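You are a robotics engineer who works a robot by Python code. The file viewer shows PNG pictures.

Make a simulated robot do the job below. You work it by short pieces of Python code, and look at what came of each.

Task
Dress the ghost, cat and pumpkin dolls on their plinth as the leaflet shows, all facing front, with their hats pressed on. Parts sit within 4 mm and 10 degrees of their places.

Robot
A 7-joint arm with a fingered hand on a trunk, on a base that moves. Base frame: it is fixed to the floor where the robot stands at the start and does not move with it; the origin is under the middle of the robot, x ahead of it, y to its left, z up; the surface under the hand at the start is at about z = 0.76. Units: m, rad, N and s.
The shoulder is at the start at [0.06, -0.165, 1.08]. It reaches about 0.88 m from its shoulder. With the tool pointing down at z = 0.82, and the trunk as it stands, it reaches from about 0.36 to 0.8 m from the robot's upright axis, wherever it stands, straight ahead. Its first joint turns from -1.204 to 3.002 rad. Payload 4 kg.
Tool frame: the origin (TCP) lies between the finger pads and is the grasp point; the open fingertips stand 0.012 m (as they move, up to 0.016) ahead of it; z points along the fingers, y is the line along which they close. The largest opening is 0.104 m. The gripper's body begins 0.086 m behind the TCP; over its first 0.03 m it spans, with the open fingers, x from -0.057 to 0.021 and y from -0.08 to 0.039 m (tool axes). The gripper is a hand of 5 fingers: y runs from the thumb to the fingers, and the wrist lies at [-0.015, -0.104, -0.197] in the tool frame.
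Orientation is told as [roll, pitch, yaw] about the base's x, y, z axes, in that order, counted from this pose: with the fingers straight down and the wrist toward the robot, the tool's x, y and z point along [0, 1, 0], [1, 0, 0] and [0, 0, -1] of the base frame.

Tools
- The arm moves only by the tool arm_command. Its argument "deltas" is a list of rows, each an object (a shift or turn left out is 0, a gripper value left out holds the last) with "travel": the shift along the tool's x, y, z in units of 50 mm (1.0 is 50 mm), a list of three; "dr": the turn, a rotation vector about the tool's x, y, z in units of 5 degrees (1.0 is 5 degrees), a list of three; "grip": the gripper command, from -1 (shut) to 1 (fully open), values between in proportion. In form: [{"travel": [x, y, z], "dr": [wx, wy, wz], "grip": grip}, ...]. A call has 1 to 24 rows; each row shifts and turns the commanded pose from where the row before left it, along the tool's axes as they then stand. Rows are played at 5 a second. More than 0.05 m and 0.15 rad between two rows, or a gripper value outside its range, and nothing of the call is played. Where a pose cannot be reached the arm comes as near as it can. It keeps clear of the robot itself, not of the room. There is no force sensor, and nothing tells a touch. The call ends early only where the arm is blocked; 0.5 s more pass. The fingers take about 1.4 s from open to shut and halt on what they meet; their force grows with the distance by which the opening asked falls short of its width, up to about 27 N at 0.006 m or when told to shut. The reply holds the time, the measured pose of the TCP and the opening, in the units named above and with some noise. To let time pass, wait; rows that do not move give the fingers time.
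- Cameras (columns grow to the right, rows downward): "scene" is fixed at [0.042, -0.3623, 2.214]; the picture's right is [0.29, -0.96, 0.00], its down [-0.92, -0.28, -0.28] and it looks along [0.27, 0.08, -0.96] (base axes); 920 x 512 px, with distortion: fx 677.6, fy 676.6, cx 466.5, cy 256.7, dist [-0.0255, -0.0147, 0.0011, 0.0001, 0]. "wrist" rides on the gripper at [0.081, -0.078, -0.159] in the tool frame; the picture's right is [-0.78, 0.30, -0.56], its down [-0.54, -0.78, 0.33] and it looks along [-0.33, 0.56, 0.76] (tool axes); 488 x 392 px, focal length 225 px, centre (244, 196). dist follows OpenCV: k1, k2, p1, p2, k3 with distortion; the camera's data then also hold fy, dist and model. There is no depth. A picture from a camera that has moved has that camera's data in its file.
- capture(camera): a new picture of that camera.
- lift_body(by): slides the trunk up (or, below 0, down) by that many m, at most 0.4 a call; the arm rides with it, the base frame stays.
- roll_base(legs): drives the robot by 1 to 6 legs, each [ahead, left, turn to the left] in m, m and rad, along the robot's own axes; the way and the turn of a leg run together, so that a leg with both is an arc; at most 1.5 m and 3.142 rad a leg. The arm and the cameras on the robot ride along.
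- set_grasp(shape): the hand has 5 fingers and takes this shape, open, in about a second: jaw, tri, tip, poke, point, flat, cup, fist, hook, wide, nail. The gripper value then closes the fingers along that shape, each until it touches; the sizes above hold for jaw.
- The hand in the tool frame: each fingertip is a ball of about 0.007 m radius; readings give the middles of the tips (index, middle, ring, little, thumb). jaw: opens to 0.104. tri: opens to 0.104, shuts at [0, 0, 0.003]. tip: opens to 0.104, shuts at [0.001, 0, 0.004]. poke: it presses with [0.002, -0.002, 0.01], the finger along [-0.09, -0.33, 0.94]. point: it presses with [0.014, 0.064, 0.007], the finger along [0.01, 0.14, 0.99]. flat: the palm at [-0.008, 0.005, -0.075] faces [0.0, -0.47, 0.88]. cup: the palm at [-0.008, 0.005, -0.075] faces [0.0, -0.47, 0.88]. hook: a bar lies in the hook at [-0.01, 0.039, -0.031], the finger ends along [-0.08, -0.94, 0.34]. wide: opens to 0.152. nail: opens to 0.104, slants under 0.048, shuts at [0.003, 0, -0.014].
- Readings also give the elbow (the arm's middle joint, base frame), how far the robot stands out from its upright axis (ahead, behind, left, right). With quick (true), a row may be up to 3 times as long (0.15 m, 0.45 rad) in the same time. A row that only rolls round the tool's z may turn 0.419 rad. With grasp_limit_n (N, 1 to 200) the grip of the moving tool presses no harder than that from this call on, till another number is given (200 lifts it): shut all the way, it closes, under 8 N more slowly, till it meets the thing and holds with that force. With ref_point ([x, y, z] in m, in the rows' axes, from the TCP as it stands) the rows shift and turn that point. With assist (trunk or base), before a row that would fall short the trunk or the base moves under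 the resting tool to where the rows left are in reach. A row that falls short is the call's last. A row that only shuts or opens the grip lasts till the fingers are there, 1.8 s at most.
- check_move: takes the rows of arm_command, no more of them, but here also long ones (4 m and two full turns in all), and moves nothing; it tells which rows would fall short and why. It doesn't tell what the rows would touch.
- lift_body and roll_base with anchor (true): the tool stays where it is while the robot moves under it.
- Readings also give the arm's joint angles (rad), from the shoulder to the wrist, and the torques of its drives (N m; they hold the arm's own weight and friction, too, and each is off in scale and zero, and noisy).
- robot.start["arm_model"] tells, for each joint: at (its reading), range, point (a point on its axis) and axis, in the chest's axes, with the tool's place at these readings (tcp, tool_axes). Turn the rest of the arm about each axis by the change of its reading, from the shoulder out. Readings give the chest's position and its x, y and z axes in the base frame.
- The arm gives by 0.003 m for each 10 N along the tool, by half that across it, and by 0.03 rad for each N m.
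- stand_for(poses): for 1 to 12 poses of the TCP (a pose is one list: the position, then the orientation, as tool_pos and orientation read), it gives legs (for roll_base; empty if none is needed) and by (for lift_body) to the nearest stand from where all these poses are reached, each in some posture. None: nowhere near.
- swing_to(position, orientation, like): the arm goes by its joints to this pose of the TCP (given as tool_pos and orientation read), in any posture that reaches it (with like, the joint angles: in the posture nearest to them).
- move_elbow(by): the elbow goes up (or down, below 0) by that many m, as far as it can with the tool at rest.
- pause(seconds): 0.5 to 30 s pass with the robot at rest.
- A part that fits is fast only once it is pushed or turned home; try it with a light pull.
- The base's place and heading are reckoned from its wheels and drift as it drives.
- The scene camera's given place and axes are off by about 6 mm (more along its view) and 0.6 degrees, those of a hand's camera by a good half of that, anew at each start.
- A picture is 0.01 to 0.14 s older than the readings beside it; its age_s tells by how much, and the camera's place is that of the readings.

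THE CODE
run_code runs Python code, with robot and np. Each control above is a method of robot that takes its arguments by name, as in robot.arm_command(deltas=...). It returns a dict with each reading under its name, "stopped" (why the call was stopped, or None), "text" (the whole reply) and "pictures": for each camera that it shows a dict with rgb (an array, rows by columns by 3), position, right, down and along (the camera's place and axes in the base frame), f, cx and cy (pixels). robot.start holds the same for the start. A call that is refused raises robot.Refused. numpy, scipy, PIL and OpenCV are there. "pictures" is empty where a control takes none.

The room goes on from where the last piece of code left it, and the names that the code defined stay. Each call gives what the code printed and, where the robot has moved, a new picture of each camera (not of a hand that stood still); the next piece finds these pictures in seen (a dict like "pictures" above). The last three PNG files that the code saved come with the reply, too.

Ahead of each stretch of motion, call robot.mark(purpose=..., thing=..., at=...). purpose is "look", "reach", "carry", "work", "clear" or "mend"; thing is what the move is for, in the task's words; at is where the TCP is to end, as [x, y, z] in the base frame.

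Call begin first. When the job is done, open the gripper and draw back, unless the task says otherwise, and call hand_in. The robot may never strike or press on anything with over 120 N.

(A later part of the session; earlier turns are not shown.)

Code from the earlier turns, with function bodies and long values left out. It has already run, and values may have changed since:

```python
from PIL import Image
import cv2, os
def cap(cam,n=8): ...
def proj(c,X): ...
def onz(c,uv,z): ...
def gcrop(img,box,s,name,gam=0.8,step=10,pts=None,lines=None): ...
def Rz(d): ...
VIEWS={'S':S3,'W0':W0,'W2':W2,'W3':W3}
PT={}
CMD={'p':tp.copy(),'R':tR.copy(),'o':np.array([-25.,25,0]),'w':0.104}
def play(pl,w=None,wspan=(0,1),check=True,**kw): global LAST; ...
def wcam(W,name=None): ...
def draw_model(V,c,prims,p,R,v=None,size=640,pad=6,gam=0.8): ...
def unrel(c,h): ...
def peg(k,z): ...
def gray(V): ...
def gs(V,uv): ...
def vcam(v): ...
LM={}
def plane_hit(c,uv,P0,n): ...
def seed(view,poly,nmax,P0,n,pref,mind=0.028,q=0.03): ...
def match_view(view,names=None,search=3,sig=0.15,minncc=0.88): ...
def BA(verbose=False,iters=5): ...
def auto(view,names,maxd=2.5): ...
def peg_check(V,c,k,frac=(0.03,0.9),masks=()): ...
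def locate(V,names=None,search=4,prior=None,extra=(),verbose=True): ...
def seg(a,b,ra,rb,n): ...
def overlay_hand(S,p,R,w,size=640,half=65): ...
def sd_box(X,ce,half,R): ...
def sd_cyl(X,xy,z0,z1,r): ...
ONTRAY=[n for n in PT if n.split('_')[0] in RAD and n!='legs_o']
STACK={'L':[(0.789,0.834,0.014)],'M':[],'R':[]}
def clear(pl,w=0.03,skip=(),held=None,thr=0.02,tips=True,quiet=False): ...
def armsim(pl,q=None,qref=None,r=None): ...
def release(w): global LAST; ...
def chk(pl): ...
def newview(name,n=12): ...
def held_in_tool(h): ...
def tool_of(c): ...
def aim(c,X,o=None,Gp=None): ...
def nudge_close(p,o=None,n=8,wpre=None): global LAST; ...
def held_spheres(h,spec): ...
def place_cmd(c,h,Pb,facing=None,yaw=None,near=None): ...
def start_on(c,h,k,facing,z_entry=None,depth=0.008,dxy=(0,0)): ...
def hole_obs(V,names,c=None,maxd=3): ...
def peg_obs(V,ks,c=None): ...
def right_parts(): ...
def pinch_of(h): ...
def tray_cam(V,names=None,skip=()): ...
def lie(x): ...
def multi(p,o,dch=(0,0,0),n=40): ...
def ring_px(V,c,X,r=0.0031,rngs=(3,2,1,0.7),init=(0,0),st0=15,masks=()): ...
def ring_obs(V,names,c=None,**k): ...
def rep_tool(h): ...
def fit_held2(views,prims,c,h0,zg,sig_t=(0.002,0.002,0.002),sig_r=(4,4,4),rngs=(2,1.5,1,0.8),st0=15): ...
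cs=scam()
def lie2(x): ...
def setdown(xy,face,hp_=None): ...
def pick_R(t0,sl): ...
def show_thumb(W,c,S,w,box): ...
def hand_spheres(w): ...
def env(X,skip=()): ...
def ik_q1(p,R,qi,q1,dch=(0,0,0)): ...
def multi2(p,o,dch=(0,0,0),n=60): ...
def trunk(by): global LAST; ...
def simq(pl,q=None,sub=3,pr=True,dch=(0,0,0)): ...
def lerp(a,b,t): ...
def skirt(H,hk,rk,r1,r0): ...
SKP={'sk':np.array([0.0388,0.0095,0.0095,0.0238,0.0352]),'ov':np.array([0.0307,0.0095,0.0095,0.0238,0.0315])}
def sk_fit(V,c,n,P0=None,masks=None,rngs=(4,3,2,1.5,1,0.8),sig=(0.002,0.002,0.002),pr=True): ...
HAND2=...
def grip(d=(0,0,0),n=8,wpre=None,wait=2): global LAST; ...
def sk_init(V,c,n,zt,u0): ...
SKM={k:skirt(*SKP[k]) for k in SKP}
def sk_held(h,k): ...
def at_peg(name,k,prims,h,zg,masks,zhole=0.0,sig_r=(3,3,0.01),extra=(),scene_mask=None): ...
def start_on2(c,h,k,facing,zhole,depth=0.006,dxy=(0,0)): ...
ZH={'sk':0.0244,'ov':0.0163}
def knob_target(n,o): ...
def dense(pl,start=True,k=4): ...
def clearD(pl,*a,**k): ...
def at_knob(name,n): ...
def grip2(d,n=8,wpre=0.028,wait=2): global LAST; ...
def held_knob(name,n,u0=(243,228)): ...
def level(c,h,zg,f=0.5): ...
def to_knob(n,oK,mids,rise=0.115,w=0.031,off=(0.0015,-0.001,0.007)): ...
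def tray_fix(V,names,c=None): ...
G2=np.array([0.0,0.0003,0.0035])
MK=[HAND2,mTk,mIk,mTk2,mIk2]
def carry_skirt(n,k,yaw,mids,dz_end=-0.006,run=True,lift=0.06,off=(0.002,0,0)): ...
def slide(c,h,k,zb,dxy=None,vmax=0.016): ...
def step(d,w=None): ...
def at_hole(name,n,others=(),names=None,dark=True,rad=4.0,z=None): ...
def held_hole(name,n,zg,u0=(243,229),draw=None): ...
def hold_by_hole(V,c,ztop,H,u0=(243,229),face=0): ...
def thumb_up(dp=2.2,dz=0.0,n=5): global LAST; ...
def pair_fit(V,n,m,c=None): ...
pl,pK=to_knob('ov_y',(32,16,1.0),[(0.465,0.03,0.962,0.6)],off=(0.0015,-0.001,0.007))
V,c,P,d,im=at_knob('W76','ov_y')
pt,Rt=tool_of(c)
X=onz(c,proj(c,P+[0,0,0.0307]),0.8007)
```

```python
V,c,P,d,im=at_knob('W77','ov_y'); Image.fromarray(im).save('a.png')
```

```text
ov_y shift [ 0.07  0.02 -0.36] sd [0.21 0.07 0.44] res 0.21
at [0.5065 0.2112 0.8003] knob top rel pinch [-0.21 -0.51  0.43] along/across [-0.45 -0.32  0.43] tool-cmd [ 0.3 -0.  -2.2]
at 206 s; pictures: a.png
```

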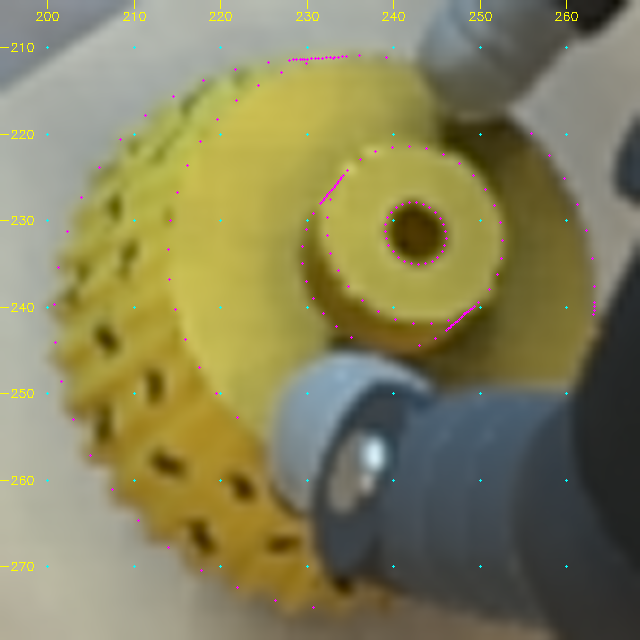

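```python
r=grip([0,0,-0.0004],n=6); gap=r['fingertips'][0][1]-r['fingertips'][4][1]-0.014; print('tip gap',round(gap,4))
if 0.0145<gap<0.019:
    robot.mark(purpose='carry',thing='yellow over-skirt',at=[float(a) for a in peg('R',0.857)])
    r=play([(CMD['p']+[0,0,z],CMD['o']) for z in (0.002,0.006,0.014,0.022)])
```

```text
t 207.3 stopped None pos [0.5081 0.21   0.8031] err mm [ 1.5 -0.8 -2. ] rot err mrad [-8.  3. -4.] w 0.0227 
  q [1.019, -0.154, -1.604, 1.072, 0.723, -0.757, 0.997] elbow [0.3531, -0.1951, 1.0631] tq [19.59, -3.82, 5.58, 5.06, -0.24, 0.76, 0.0] tips [0.0004, 0.0161, 0.0031] [0.0006, -0.0163, 0.0016] trunk [-0.737, 0.173]
tip gap 0.0184
t 208.5 stopped None pos [0.5064 0.2115 0.8237] err mm [-0.2  0.7 -3.4] rot err mrad [-7.  4. -4.] w 0.0173 
  q [1.059, -0.141, -1.604, 1.127, 0.742, -0.798, 1.025] elbow [0.358, -0.1981, 1.0764] tq [20.42, -3.61, 6.26, 4.54, -0.21, 0.92, -0.03] tips [0.0012, 0.0153, 0.004] [-0.0002, -0.0151, 0.0028] trunk [-0.737, 0.173]
at 208 s; pictures: scene, wrist
```

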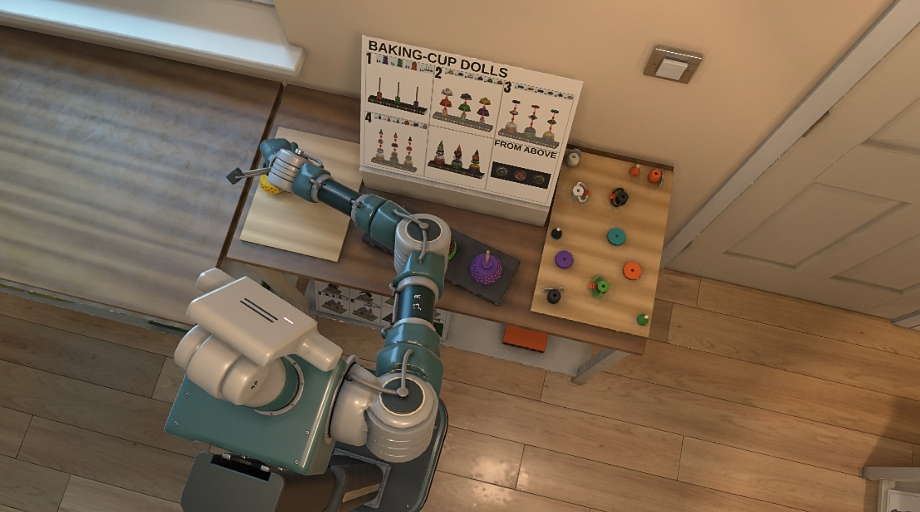

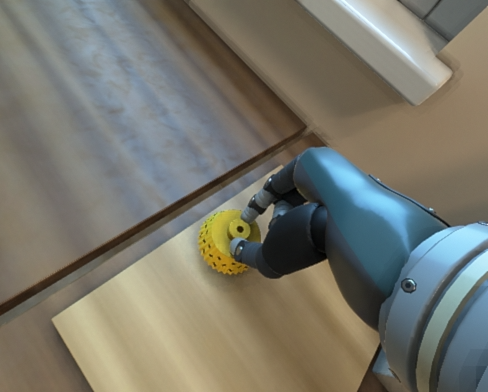

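```python
V=newview('W78'); c=wcam(V); pt,Rt=tool_of(c)
h=hold_by_hole(V,c,(pt+Rt@G2)[2]+0.0009,SKP['ov'][0])
h,im=fit_held2([(V,c,MK)],SKM['ov'],c,h,0.029,sig_t=(0.001,0.001,0.0005),sig_r=(3,3,0.01)); rep_tool(h); Image.fromarray(im).save('a.png')
ONTRAY.remove('ov_y')
pl=carry_skirt('ov_y','R',35,[(0.45,0.04,0.012,0.4)],run=False,off=(0.001,0,0),lift=0.04,dz_end=-0.002); chk(pl)
```

```text
hole px [239.7 228.8] [0.5041 0.2158 0.8226]
axis point nearest the pinch [2.9 0.6 0.8] at height 29.8 axis in tool [ 0.2742 -0.0269 -0.9613] side axis in tool [0.8191 0.5303 0.2188]
held shift mm [-0.07  0.1  -0.22] rot deg [-1.69  0.8  -0.  ] sd [0.19 0.09 0.41] [0.27 0.39 0.01] res 0.27
  axis [0.0139 0.0296 0.9995] facing -0.0 bottom [0.5036 0.215  0.7917]
axis point nearest the pinch [3.  0.6 0.9] at height 30.0 axis in tool [ 0.2913  0.0006 -0.9566] side axis in tool [0.8107 0.5307 0.2472]
18 [array([0.002, 0.062, 0.014]), array([0.001, 0.026, 0.013]), array([0.   , 0.   , 0.003]), array([ 0.  ,  0.  , -0.01])]
clearance mm: [(9, 'pegR', 'held', 68), (18, 'pegL', 'held', 43), (19, 'pegM', 'held', 52)]
[ 1.15  1.43 -1.44  2.06  1.73 -0.7  -0.06]
18 rows: every row is in reach
at 208 s; pictures: scene, wrist, a.png
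```

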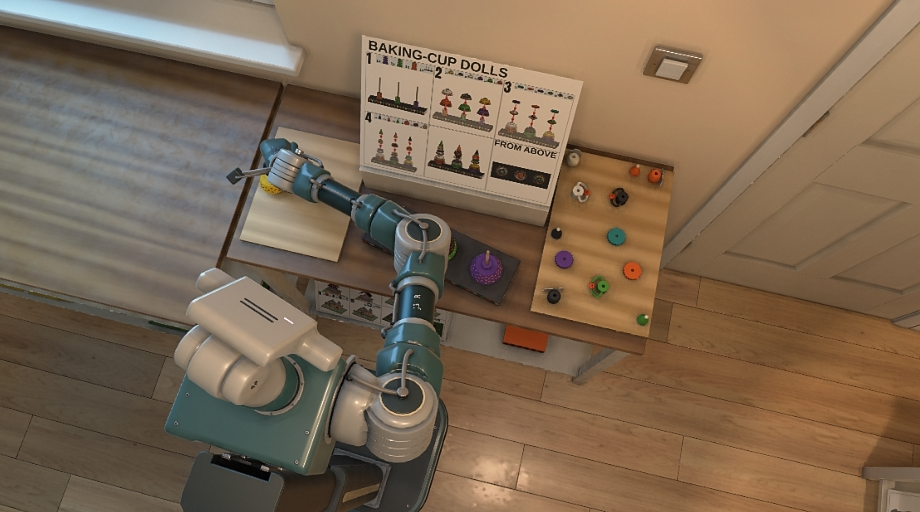

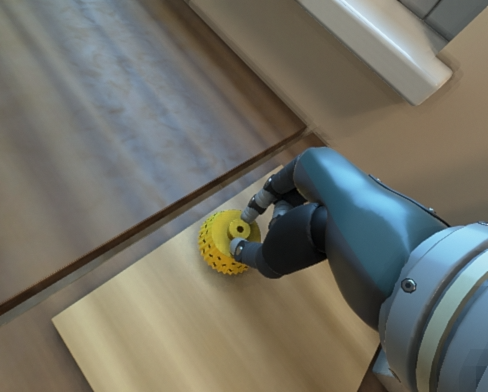

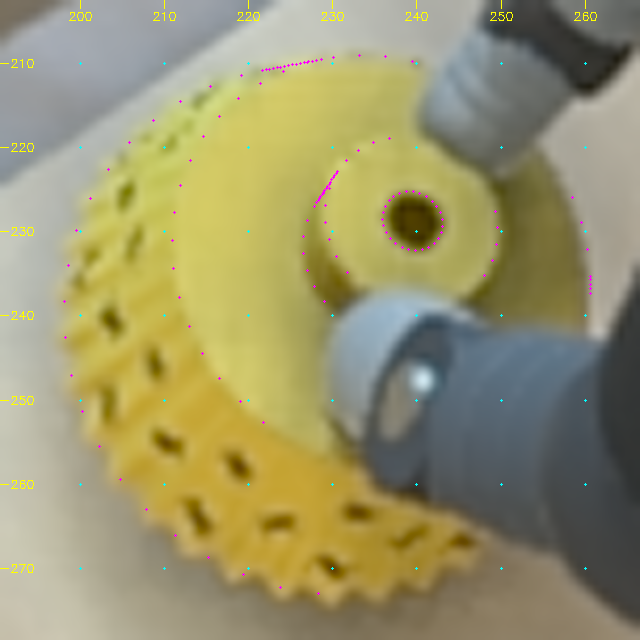

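```python
robot.mark(purpose='mend',thing='yellow over-skirt',at=[float(a) for a in CMD['p']-[0,0,0.0215]])
r=play([(CMD['p']+[0,0,z],CMD['o']) for z in (-0.008,-0.017,-0.0212)])
dd=Rz(CMD['o'][0])@np.array([0.0005,0.0029,0])
r=play([(CMD['p'],CMD['o']),(CMD['p'],CMD['o']),(CMD['p']+dd,CMD['o'])],w=0.028,wspan=(0,0.3))
ONTRAY.append('ov_y'); PT['ov_y']=np.array([0.5030,0.2135,0.8007])
```

```text
t 209.3 stopped None pos [0.5066 0.2104 0.8035] err mm [-0.  -0.4 -2.4] rot err mrad [-8.  5. -4.] w 0.0174 
  q [1.026, -0.155, -1.613, 1.073, 0.728, -0.756, 1.004] elbow [0.3521, -0.1914, 1.0672] tq [20.02, -3.62, 5.75, 5.26, -0.33, 0.75, 0.06] tips [0.0012, 0.0153, 0.004] [-0.0002, -0.0151, 0.0028] trunk [-0.737, 0.173]
t 211.1 stopped None pos [0.5059 0.2131 0.8033] err mm [ 0.4 -0.4 -2.6] rot err mrad [-6.  5. -6.] w 0.0274 
  q [1.025, -0.161, -1.614, 1.072, 0.723, -0.757, 1.011] elbow [0.353, -0.194, 1.0668] tq [19.26, -3.95, 5.52, 5.16, -0.26, 0.64, 0.02] tips [0.0004, 0.0212, 0.0039] [-0.0009, -0.0207, 0.0031] trunk [-0.737, 0.173]
at 211 s; pictures: scene, wrist
```

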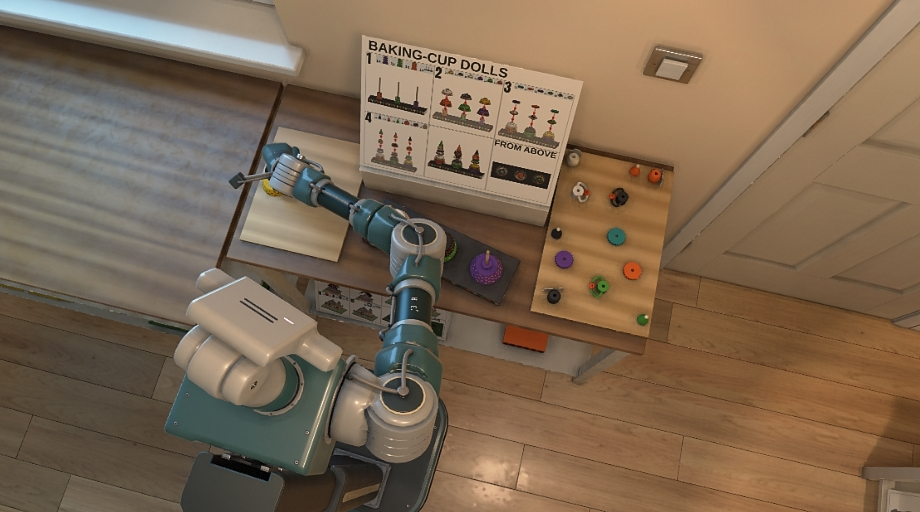

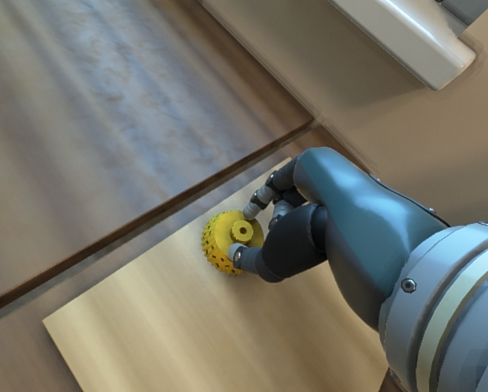

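```python
V,c,P,d,im=at_knob('W79','ov_y'); Image.fromarray(im).save('a.png')
```

```text
ov_y shift [-0.26 -0.04  0.53] sd [0.21 0.07 0.45] res 0.21
at [0.5039 0.2158 0.8012] knob top rel pinch [0.16 0.36 1.3 ] along/across [0.33 0.22 1.3 ] tool-cmd [-1.5  1.  -2.6]
at 211 s; pictures: a.png
```

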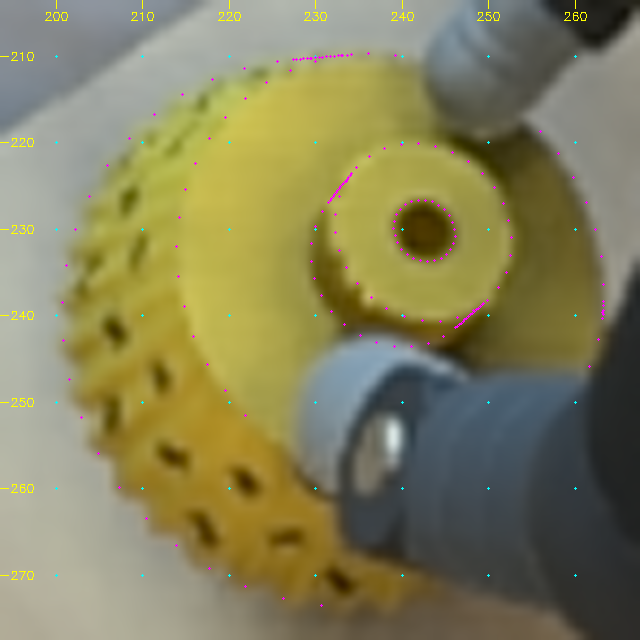

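```python
r=grip(Rz(32)@np.array([0,0.0004,0.0007]),n=6); gap=r['fingertips'][0][1]-r['fingertips'][4][1]-0.014; print('tip gap',round(gap,4))
```

```text
t 212.9 stopped None pos [0.5042 0.2139 0.8044] err mm [-1.1  0.  -2.2] rot err mrad [-9.  8. -3.] w 0.015 
  q [1.025, -0.164, -1.613, 1.07, 0.724, -0.761, 1.009] elbow [0.353, -0.194, 1.0668] tq [20.12, -4.02, 5.8, 4.79, -0.29, 0.91, 0.01] tips [0.0007, 0.016, 0.0038] [0.0008, -0.0147, 0.0022] trunk [-0.737, 0.173]
tip gap 0.0167
at 213 s; pictures: scene, wrist
```

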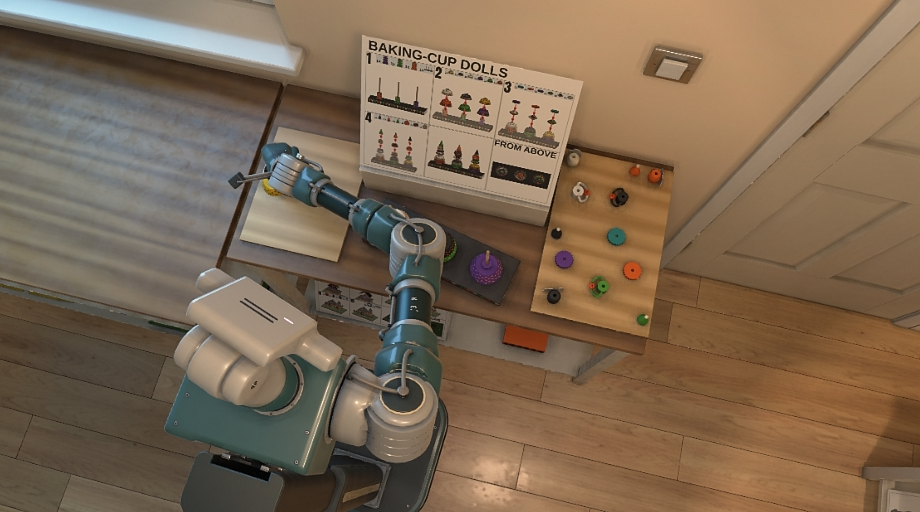

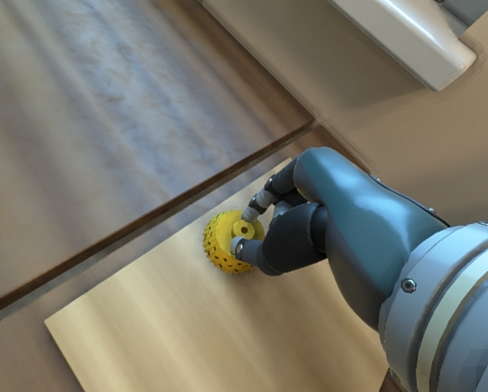

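```python
V=newview('W80'); c=wcam(V); pt,Rt=tool_of(c)
h=hold_by_hole(V,c,(pt+Rt@G2)[2]+0.0007,SKP['ov'][0])
h,im=fit_held2([(V,c,MK)],SKM['ov'],c,h,0.029,sig_t=(0.001,0.001,0.0005),sig_r=(3,3,0.01)); rep_tool(h); Image.fromarray(im).save('a.png')
```

```text
hole px [243.9 229.8] [0.5042 0.2155 0.8007]
axis point nearest the pinch [-0.8  1.4 -0.3] at height 30.0 axis in tool [ 0.274  -0.0286 -0.9613] side axis in tool [0.8196 0.53   0.2178]
held shift mm [-0.18  0.19  0.21] rot deg [-0.39 -0.98  0.  ] sd [0.23 0.1  0.49] [0.34 0.45 0.01] res 0.24
  axis [-0.0171  0.0067  0.9998] facing 0.0 bottom [0.5045 0.2155 0.7702]
axis point nearest the pinch [-0.6  1.4 -0.2] at height 29.8 axis in tool [ 0.2881 -0.0395 -0.9568] side axis in tool [0.8177 0.5302 0.2243]
at 213 s; pictures: a.png
```

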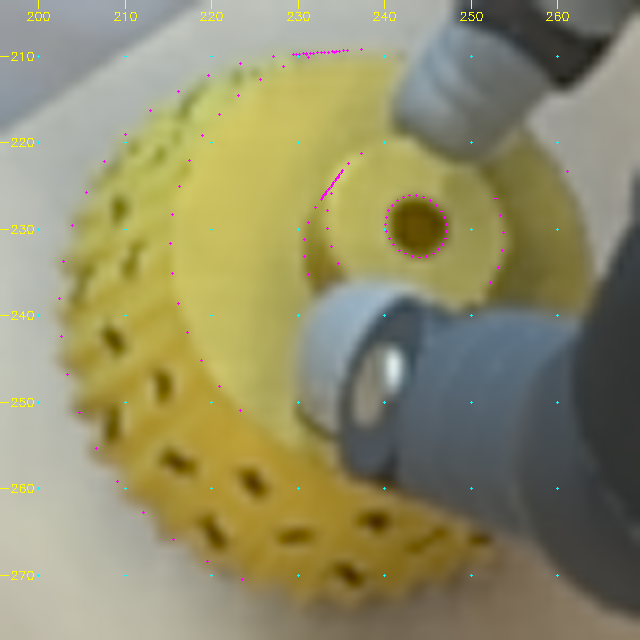

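```python
ONTRAY.remove('ov_y')
pl=carry_skirt('ov_y','R',35,[(0.45,0.04,0.012,0.4)],run=True,off=(0.001,0,0),lift=0.06,dz_end=-0.002)
```

```text
19 [array([0.003, 0.065, 0.014]), array([0.001, 0.027, 0.013]), array([0.   , 0.   , 0.003]), array([ 0.  ,  0.  , -0.01])]
clearance mm: [(10, 'pegR', 'held', 72), (19, 'pegL', 'held', 46), (19, 'pegM', 'held', 57)]
[ 1.14  1.41 -1.42  2.06  1.7  -0.75 -0.02]
t 217.9 stopped None pos [ 0.4351 -0.3057  0.9578] err mm [-0.4  0.5  0. ] rot err mrad [-8.  6. -5.] w 0.0146 
  q [1.124, 1.396, -1.388, 2.072, 1.649, -0.775, 0.035] elbow [0.1429, -0.5954, 1.211] tq [12.02, 3.0, 7.82, 2.24, 0.24, 0.92, 0.05] tips [0.0007, 0.016, 0.0038] [0.0007, -0.0135, 0.0031] trunk [-0.737, 0.173]
at 218 s; pictures: scene, wrist
```

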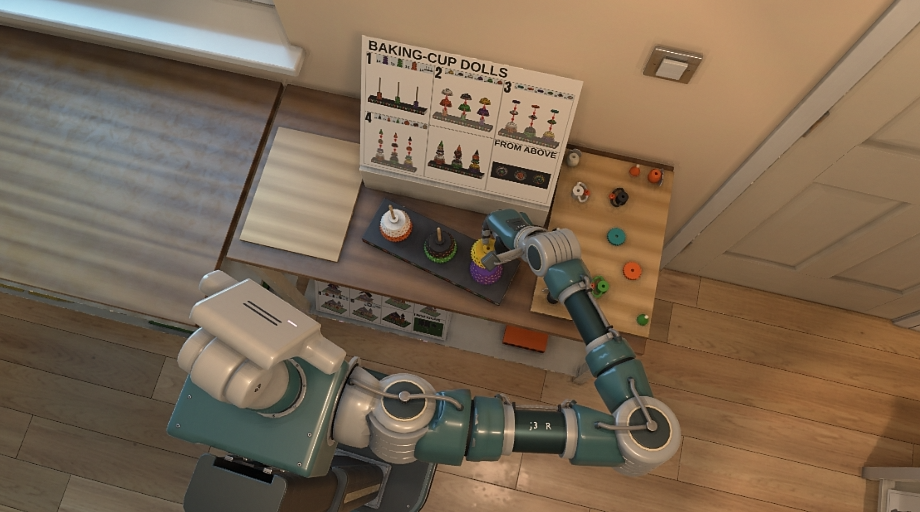

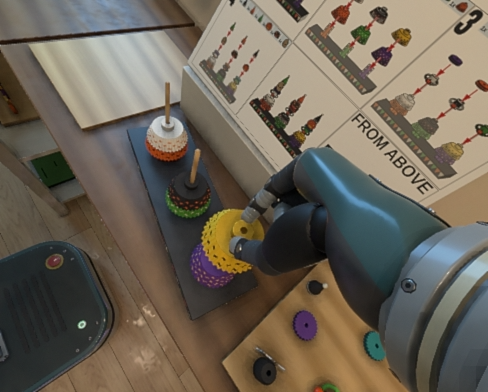

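```python
V,c,h,im=at_peg('W81','R',SKM['ov'],h,0.029,MK,zhole=ZH['ov']); S=cap('scene',12)
b=draw_model(S,cs,SKM['ov'],*unrel(c,h),pad=10)
Image.fromarray(np.hstack([im,b])).save('a.png')
```

```text
located by 26 corr [ 0.8  0.3 -0.7 -0.7 -0.9  0.5] res px 0.035
pegs seen 1 tool minus cmd [-2.2  0.2 -0.4] [-8.  8. -5.]
held shift mm [-1.04 -0.02  1.22] rot deg [ 1.25 -1.38  0.  ] sd [0.36 0.13 0.83] [0.39 0.49 0.01] res 0.22
  axis [-0.0162 -0.014   0.9998] facing 3.3 bottom [ 0.4337 -0.3044  0.9254]
axis point nearest the pinch [-0.   0.5 -0. ] at height 28.6 axis in tool [ 0.2838 -0.0717 -0.9562] side axis in tool [0.8235 0.5291 0.2048]
hole entry minus peg top [-2.1   0.29 15.98]
at 218 s; pictures: a.png
```

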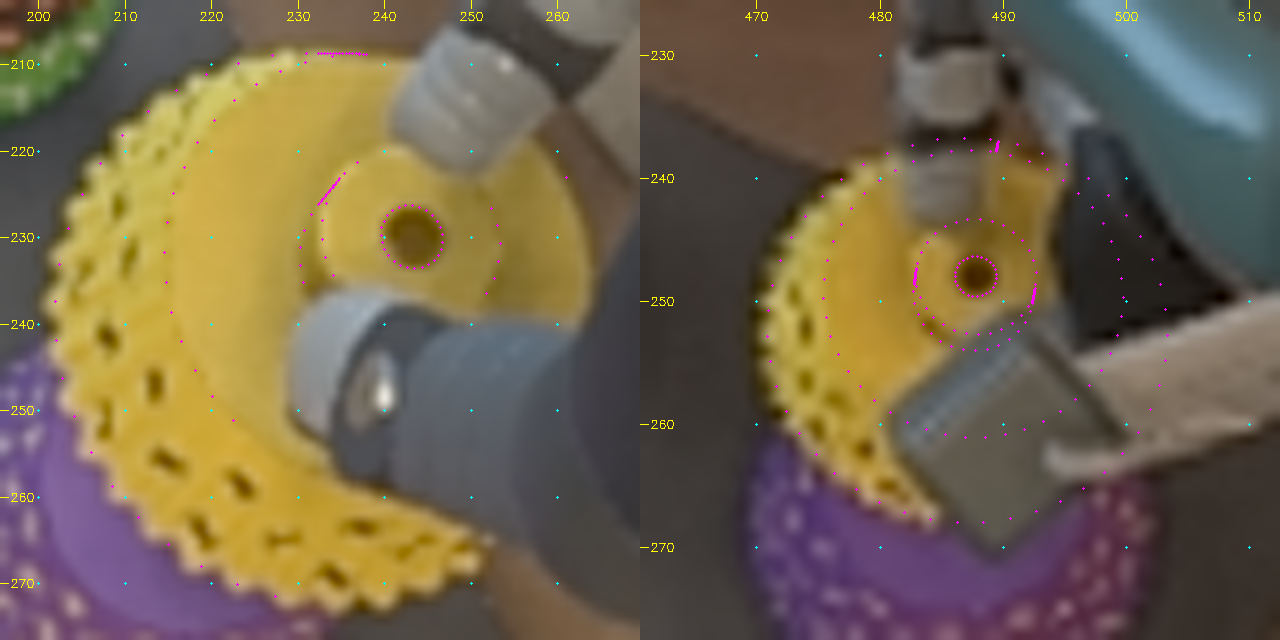

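```python
r=start_on2(c,level(c,h,0.029,0.3),'R',None,ZH['ov'],depth=0.014,dxy=(-0.0003,0))
```

```text
move [  2.   -0.1 -16. ] [-0.3 -0.1  0.9]
t 219.6 stopped None pos [ 0.4371 -0.3046  0.9297] err mm [-0.4  1.7  1.9] rot err mrad [-7.  3. -3.] w 0.0144 
  q [1.077, 1.363, -1.412, 2.033, 1.607, -0.731, 0.026] elbow [0.1504, -0.5947, 1.2045] tq [11.31, 3.56, 7.3, 2.47, 0.29, 1.14, -0.01] tips [0.0007, 0.016, 0.0038] [-0.0001, -0.0143, 0.0036] trunk [-0.737, 0.173]
at 220 s; pictures: scene, wrist
```

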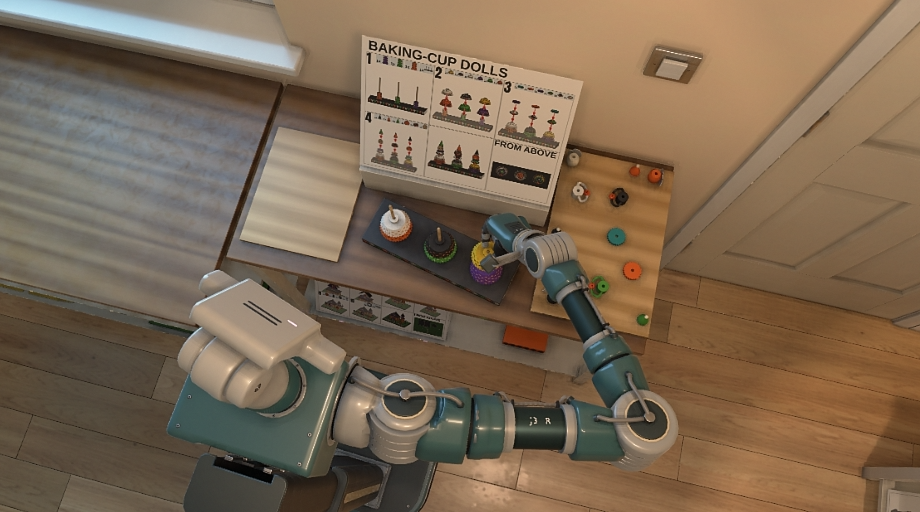

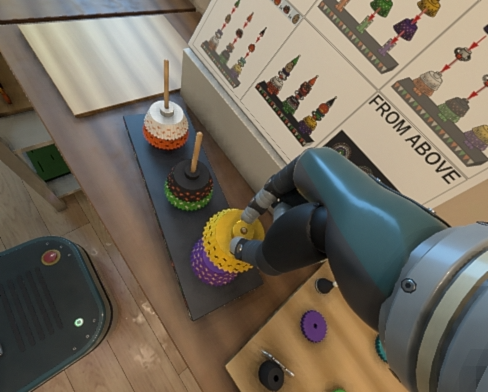

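```python
V,c,h,im=at_peg('W82','R',SKM['ov'],h,0.029,MK,zhole=ZH['ov'])
b=gcrop(V['rgbf'],(225,210,261,246),640/36,None,gam=0.8)
Image.fromarray(np.hstack([im,b[:640]])).save('a.png')
```

```text
located by 21 corr [-0.6 -2.3  0.3 -0.5 -0.5 -0.5] res px 0.043
pegs seen 1 tool minus cmd [-2.3  0.6  0.8] [-8.  2. -4.]
held shift mm [-0.06 -0.39 -0.33] rot deg [ 0.81 -1.32  0.  ] sd [0.31 0.11 0.73] [0.36 0.45 0.01] res 0.2
  axis [-0.0338 -0.0179  0.9993] facing 3.4 bottom [ 0.4361 -0.3045  0.8962]
axis point nearest the pinch [-0.3  0.2 -0.1] at height 29.0 axis in tool [ 0.285  -0.0985 -0.9535] side axis in tool [0.8271 0.528  0.1926]
hole entry minus peg top [  0.03   0.2  -13.16]
at 220 s; pictures: a.png
```

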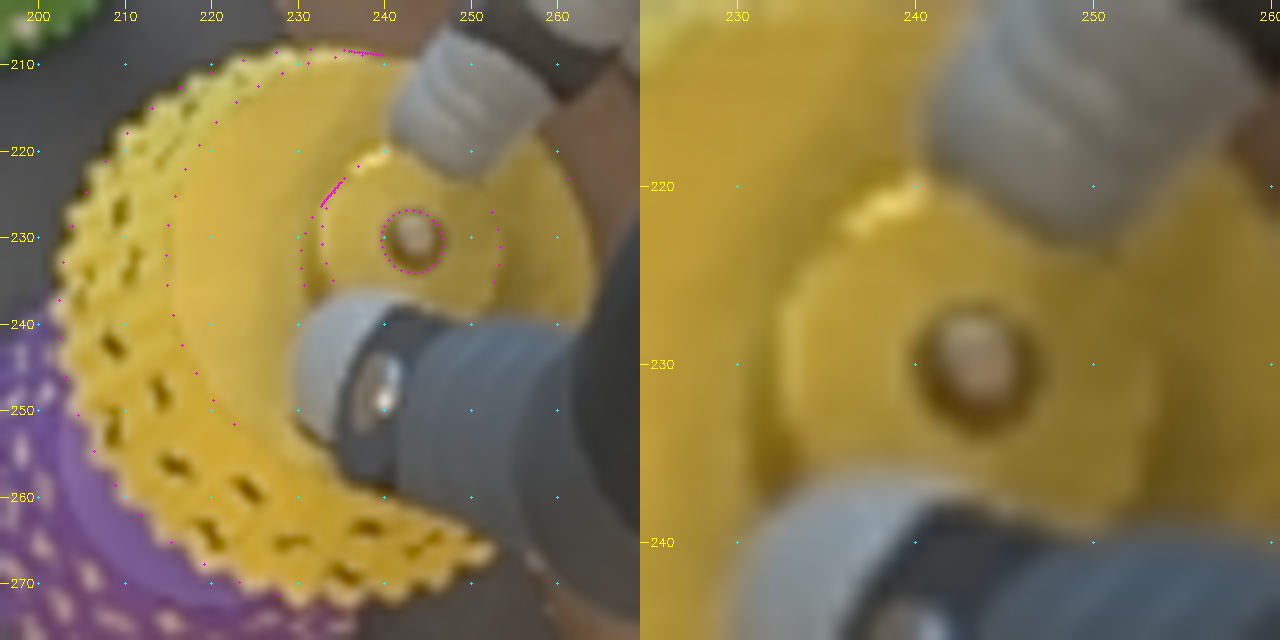

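```python
r=slide(c,h,'R',0.8264,dxy=(0.0004,0)); STACK['R']=list(STACK['L'])
```

```text
clearance mm: [(9, 'pegR', 'curl', 9)]
down -0.0698
t 221.3 stopped None pos [ 0.4386 -0.3043  0.8629] err mm [0.7 2.  5. ] rot err mrad [-5. -3. -6.] w 0.0092 
  q [1.018, 1.286, -1.522, 1.927, 1.567, -0.578, -0.033] elbow [0.1655, -0.5873, 1.1837] tq [7.07, 3.67, 3.01, 1.39, -0.35, -0.07, -0.2] tips [0.0017, 0.0055, 0.0013] [0.0003, -0.0111, 0.003] trunk [-0.737, 0.173]
at 221 s; pictures: scene, wrist
```

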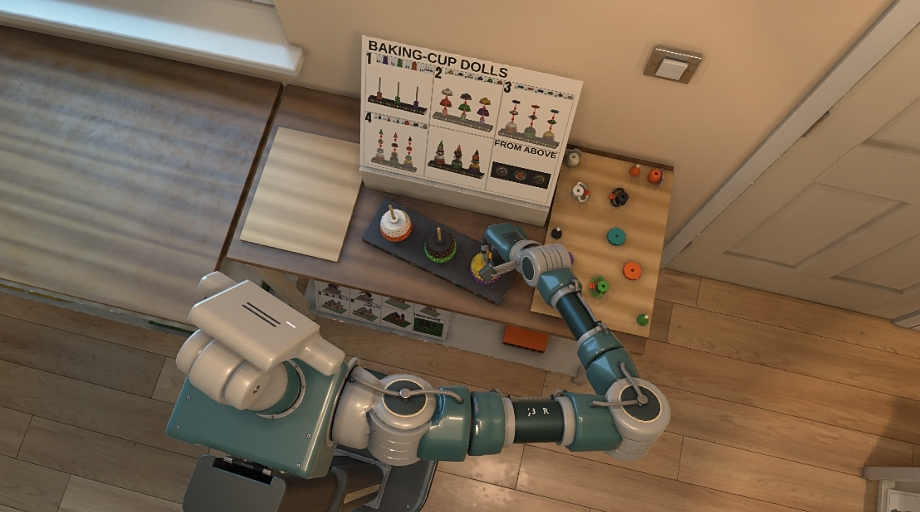

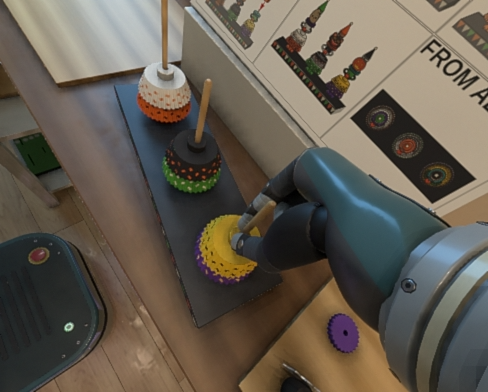

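```python
V=newview('W83')
def best_views(n,k=4,margin=14):
    out=[]
    for v in VIEWS:
        if v[0]=='S': continue
        cc=vcam(v); X=PT[n]-[0,0,0.01]; d=(X-cc['position'])@cc['along']; u=proj(cc,X)
        if d<0.04: continue
        m=0.02*225/d
        if m<u[0]<488-m and m<u[1]<392-m and cv2.pointPolygonTest(np.array(HAND2,np.float32),(float(u[0]),float(u[1])),True)<-m*0.9:
            ray_=X-cc['position']; out.append((round(float(np.linalg.norm(ray_)),3),v,round(float(np.degrees(np.arctan2(-ray_[1],-ray_[0])))),round(float(np.degrees(np.arcsin(-ray_[2]/np.linalg.norm(ray_)))))))
    out.sort(); return out[:k]
for n in right_parts(): print(n,PT[n],best_views(n,9))
```

```text
body_g [ 0.4716 -0.5587  0.7936] [(0.157, 'W20', -77, 44), (0.221, 'W5', -147, 66), (0.253, 'W4', -145, 70), (0.319, 'W3', -161, 74), (0.33, 'W19', 85, 75), (0.399, 'W33', 129, 67), (0.434, 'W36', 116, 6), (0.468, 'W35', 116, 23), (0.473, 'W34', 118, 26)]
body_k [ 0.6874 -0.5547  0.7934] [(0.227, 'W12', -180, 64), (0.229, 'W13', -179, 64), (0.262, 'W11', 179, 66), (0.309, 'W15', 122, 50), (0.358, 'W5', -170, 34), (0.377, 'W4', -169, 39), (0.43, 'W3', -174, 46), (0.586, 'W35', 136, 18), (0.594, 'W34', 138, 20)]
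body_w [ 0.6728 -0.4542  0.7935] [(0.263, 'W15', 144, 65), (0.343, 'W31', 177, 29), (0.347, 'W30', 177, 28), (0.354, 'W32', 177, 32), (0.363, 'W29', 177, 33), (0.373, 'W19', -175, 59), (0.375, 'W5', -151, 32), (0.394, 'W4', -150, 37), (0.439, 'W3', -155, 44)]
col_o [ 0.529  -0.6145  0.7786] [(0.14, 'W20', -121, 63), (0.254, 'W5', 177, 58), (0.284, 'W4', 178, 63), (0.352, 'W3', 169, 66), (0.366, 'W19', 109, 65), (0.449, 'W33', 132, 58), (0.511, 'W36', 119, 7), (0.544, 'W35', 119, 21), (0.549, 'W34', 121, 24)]
col_p [ 0.5126 -0.4639  0.7786] [(0.24, 'W20', -95, 31), (0.273, 'W15', 48, 68), (0.285, 'W5', -129, 49), (0.313, 'W4', -128, 54), (0.335, 'W19', -168, 84), (0.349, 'W83', 137, 53), (0.366, 'W3', -135, 61), (0.403, 'W82', 138, 58), (0.407, 'W58', 138, 60)]
col_t [ 0.5972 -0.5637  0.7786] [(0.192, 'W20', -134, 41), (0.219, 'W12', 144, 86), (0.22, 'W13', 146, 86), (0.255, 'W11', 146, 86), (0.299, 'W5', -168, 46), (0.324, 'W4', -167, 51), (0.384, 'W3', -173, 57), (0.54, 'W35', 129, 21), (0.547, 'W34', 130, 24)]
hat_g [ 0.4275 -0.6597  0.809 ] [(0.536, 'W35', 106, 18), (0.537, 'W34', 108, 21), (0.551, 'W2', 105, 52), (0.587, 'W0', 103, 41)]
hat_k [ 0.5645 -0.4332  0.809 ] [(0.228, 'W15', 69, 78), (0.243, 'W31', -179, 38), (0.247, 'W30', -179, 37), (0.257, 'W32', -179, 41), (0.267, 'W29', -178, 43), (0.317, 'W19', -156, 73), (0.328, 'W4', -133, 43), (0.374, 'W3', -139, 51), (0.417, 'W81', 153, 55)]
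hat_o [ 0.763  -0.5693  0.809 ] [(0.288, 'W11', 175, 51), (0.339, 'W15', 135, 41), (0.413, 'W5', -174, 27), (0.428, 'W4', -174, 31), (0.438, 'W31', 161, 20), (0.443, 'W30', 162, 20), (0.447, 'W32', 161, 22), (0.453, 'W29', 162, 24), (0.475, 'W3', -177, 38)]
head_cat [ 0.4205 -0.4622  0.7994] [(0.167, 'W31', 152, 71), (0.188, 'W32', 153, 73), (0.2, 'W29', 155, 73), (0.243, 'W20', -70, 25), (0.325, 'W36', 115, 7), (0.327, 'W3', -104, 67), (0.365, 'W33', 153, 81), (0.367, 'W35', 115, 29), (0.374, 'W34', 118, 32)]
head_ghost [ 0.7475 -0.4251  0.7996] [(0.288, 'W15', 168, 54), (0.365, 'W20', -136, 17), (0.407, 'W31', -178, 23), (0.412, 'W30', -178, 22), (0.414, 'W19', -170, 49), (0.417, 'W32', -178, 26), (0.424, 'W29', -178, 27), (0.442, 'W5', -153, 26), (0.457, 'W4', -152, 30)]
head_pump [ 0.761  -0.6144  0.7992] [(0.271, 'W12', 161, 47), (0.272, 'W13', 162, 47), (0.301, 'W11', 161, 51), (0.37, 'W15', 128, 39), (0.414, 'W5', 179, 28), (0.43, 'W4', 179, 33), (0.456, 'W31', 155, 20), (0.46, 'W30', 156, 20), (0.464, 'W32', 156, 23)]
at 221 s; pictures: none, as the robot has not moved
```

```python
def tile(n,vs,half=0.034,size=470,dz=0.010,gam=0.7):
    ims=[]
    for v in vs:
        cc=vcam(v); X=PT[n]-[0,0,dz]; u=proj(cc,X); d=(X-cc['position'])@cc['along']; hh=max(8,int(half*cc['f']/d)); Hh,Ww=VIEWS[v]['rgbf'].shape[:2]
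        x0=int(np.clip(u[0]-hh,0,Ww-2*hh)); y0=int(np.clip(u[1]-hh,0,Hh-2*hh))
        im=cv2.resize(gcrop(VIEWS[v]['rgbf'],(x0,y0,x0+2*hh,y0+2*hh),size/(2*hh),None,gam=gam),(size,size)); cv2.putText(im,n+' '+v,(40,size-10),0,0.6,(255,255,255),2); ims.append(im)
    return np.hstack(ims)
Image.fromarray(np.vstack([tile('body_g',['W20','W5','W19','W35']),tile('body_k',['W12','W15','W5','W11']),tile('body_w',['W15','W31','W19','W5'])])).save('a.png')
Image.fromarray(np.vstack([tile('head_cat',['W31','W20','W36','W35']),tile('head_ghost',['W15','W20','W31','W19']),tile('head_pump',['W12','W15','W5','W31'])])).save('b.png')
Image.fromarray(np.vstack([tile('hat_k',['W31','W15','W4','W81'],0.028,dz=0.017),tile('hat_o',['W11','W15','W5','W31'],0.028,dz=0.017),np.hstack([tile('col_o',['W20','W5'],0.03,dz=0.004),tile('col_t',['W20'],0.03,dz=0.004),tile('col_p',['W20'],0.03,dz=0.004)])])).save('c.png')
```

```text
at 221 s; pictures: a.png, b.png, c.png
```

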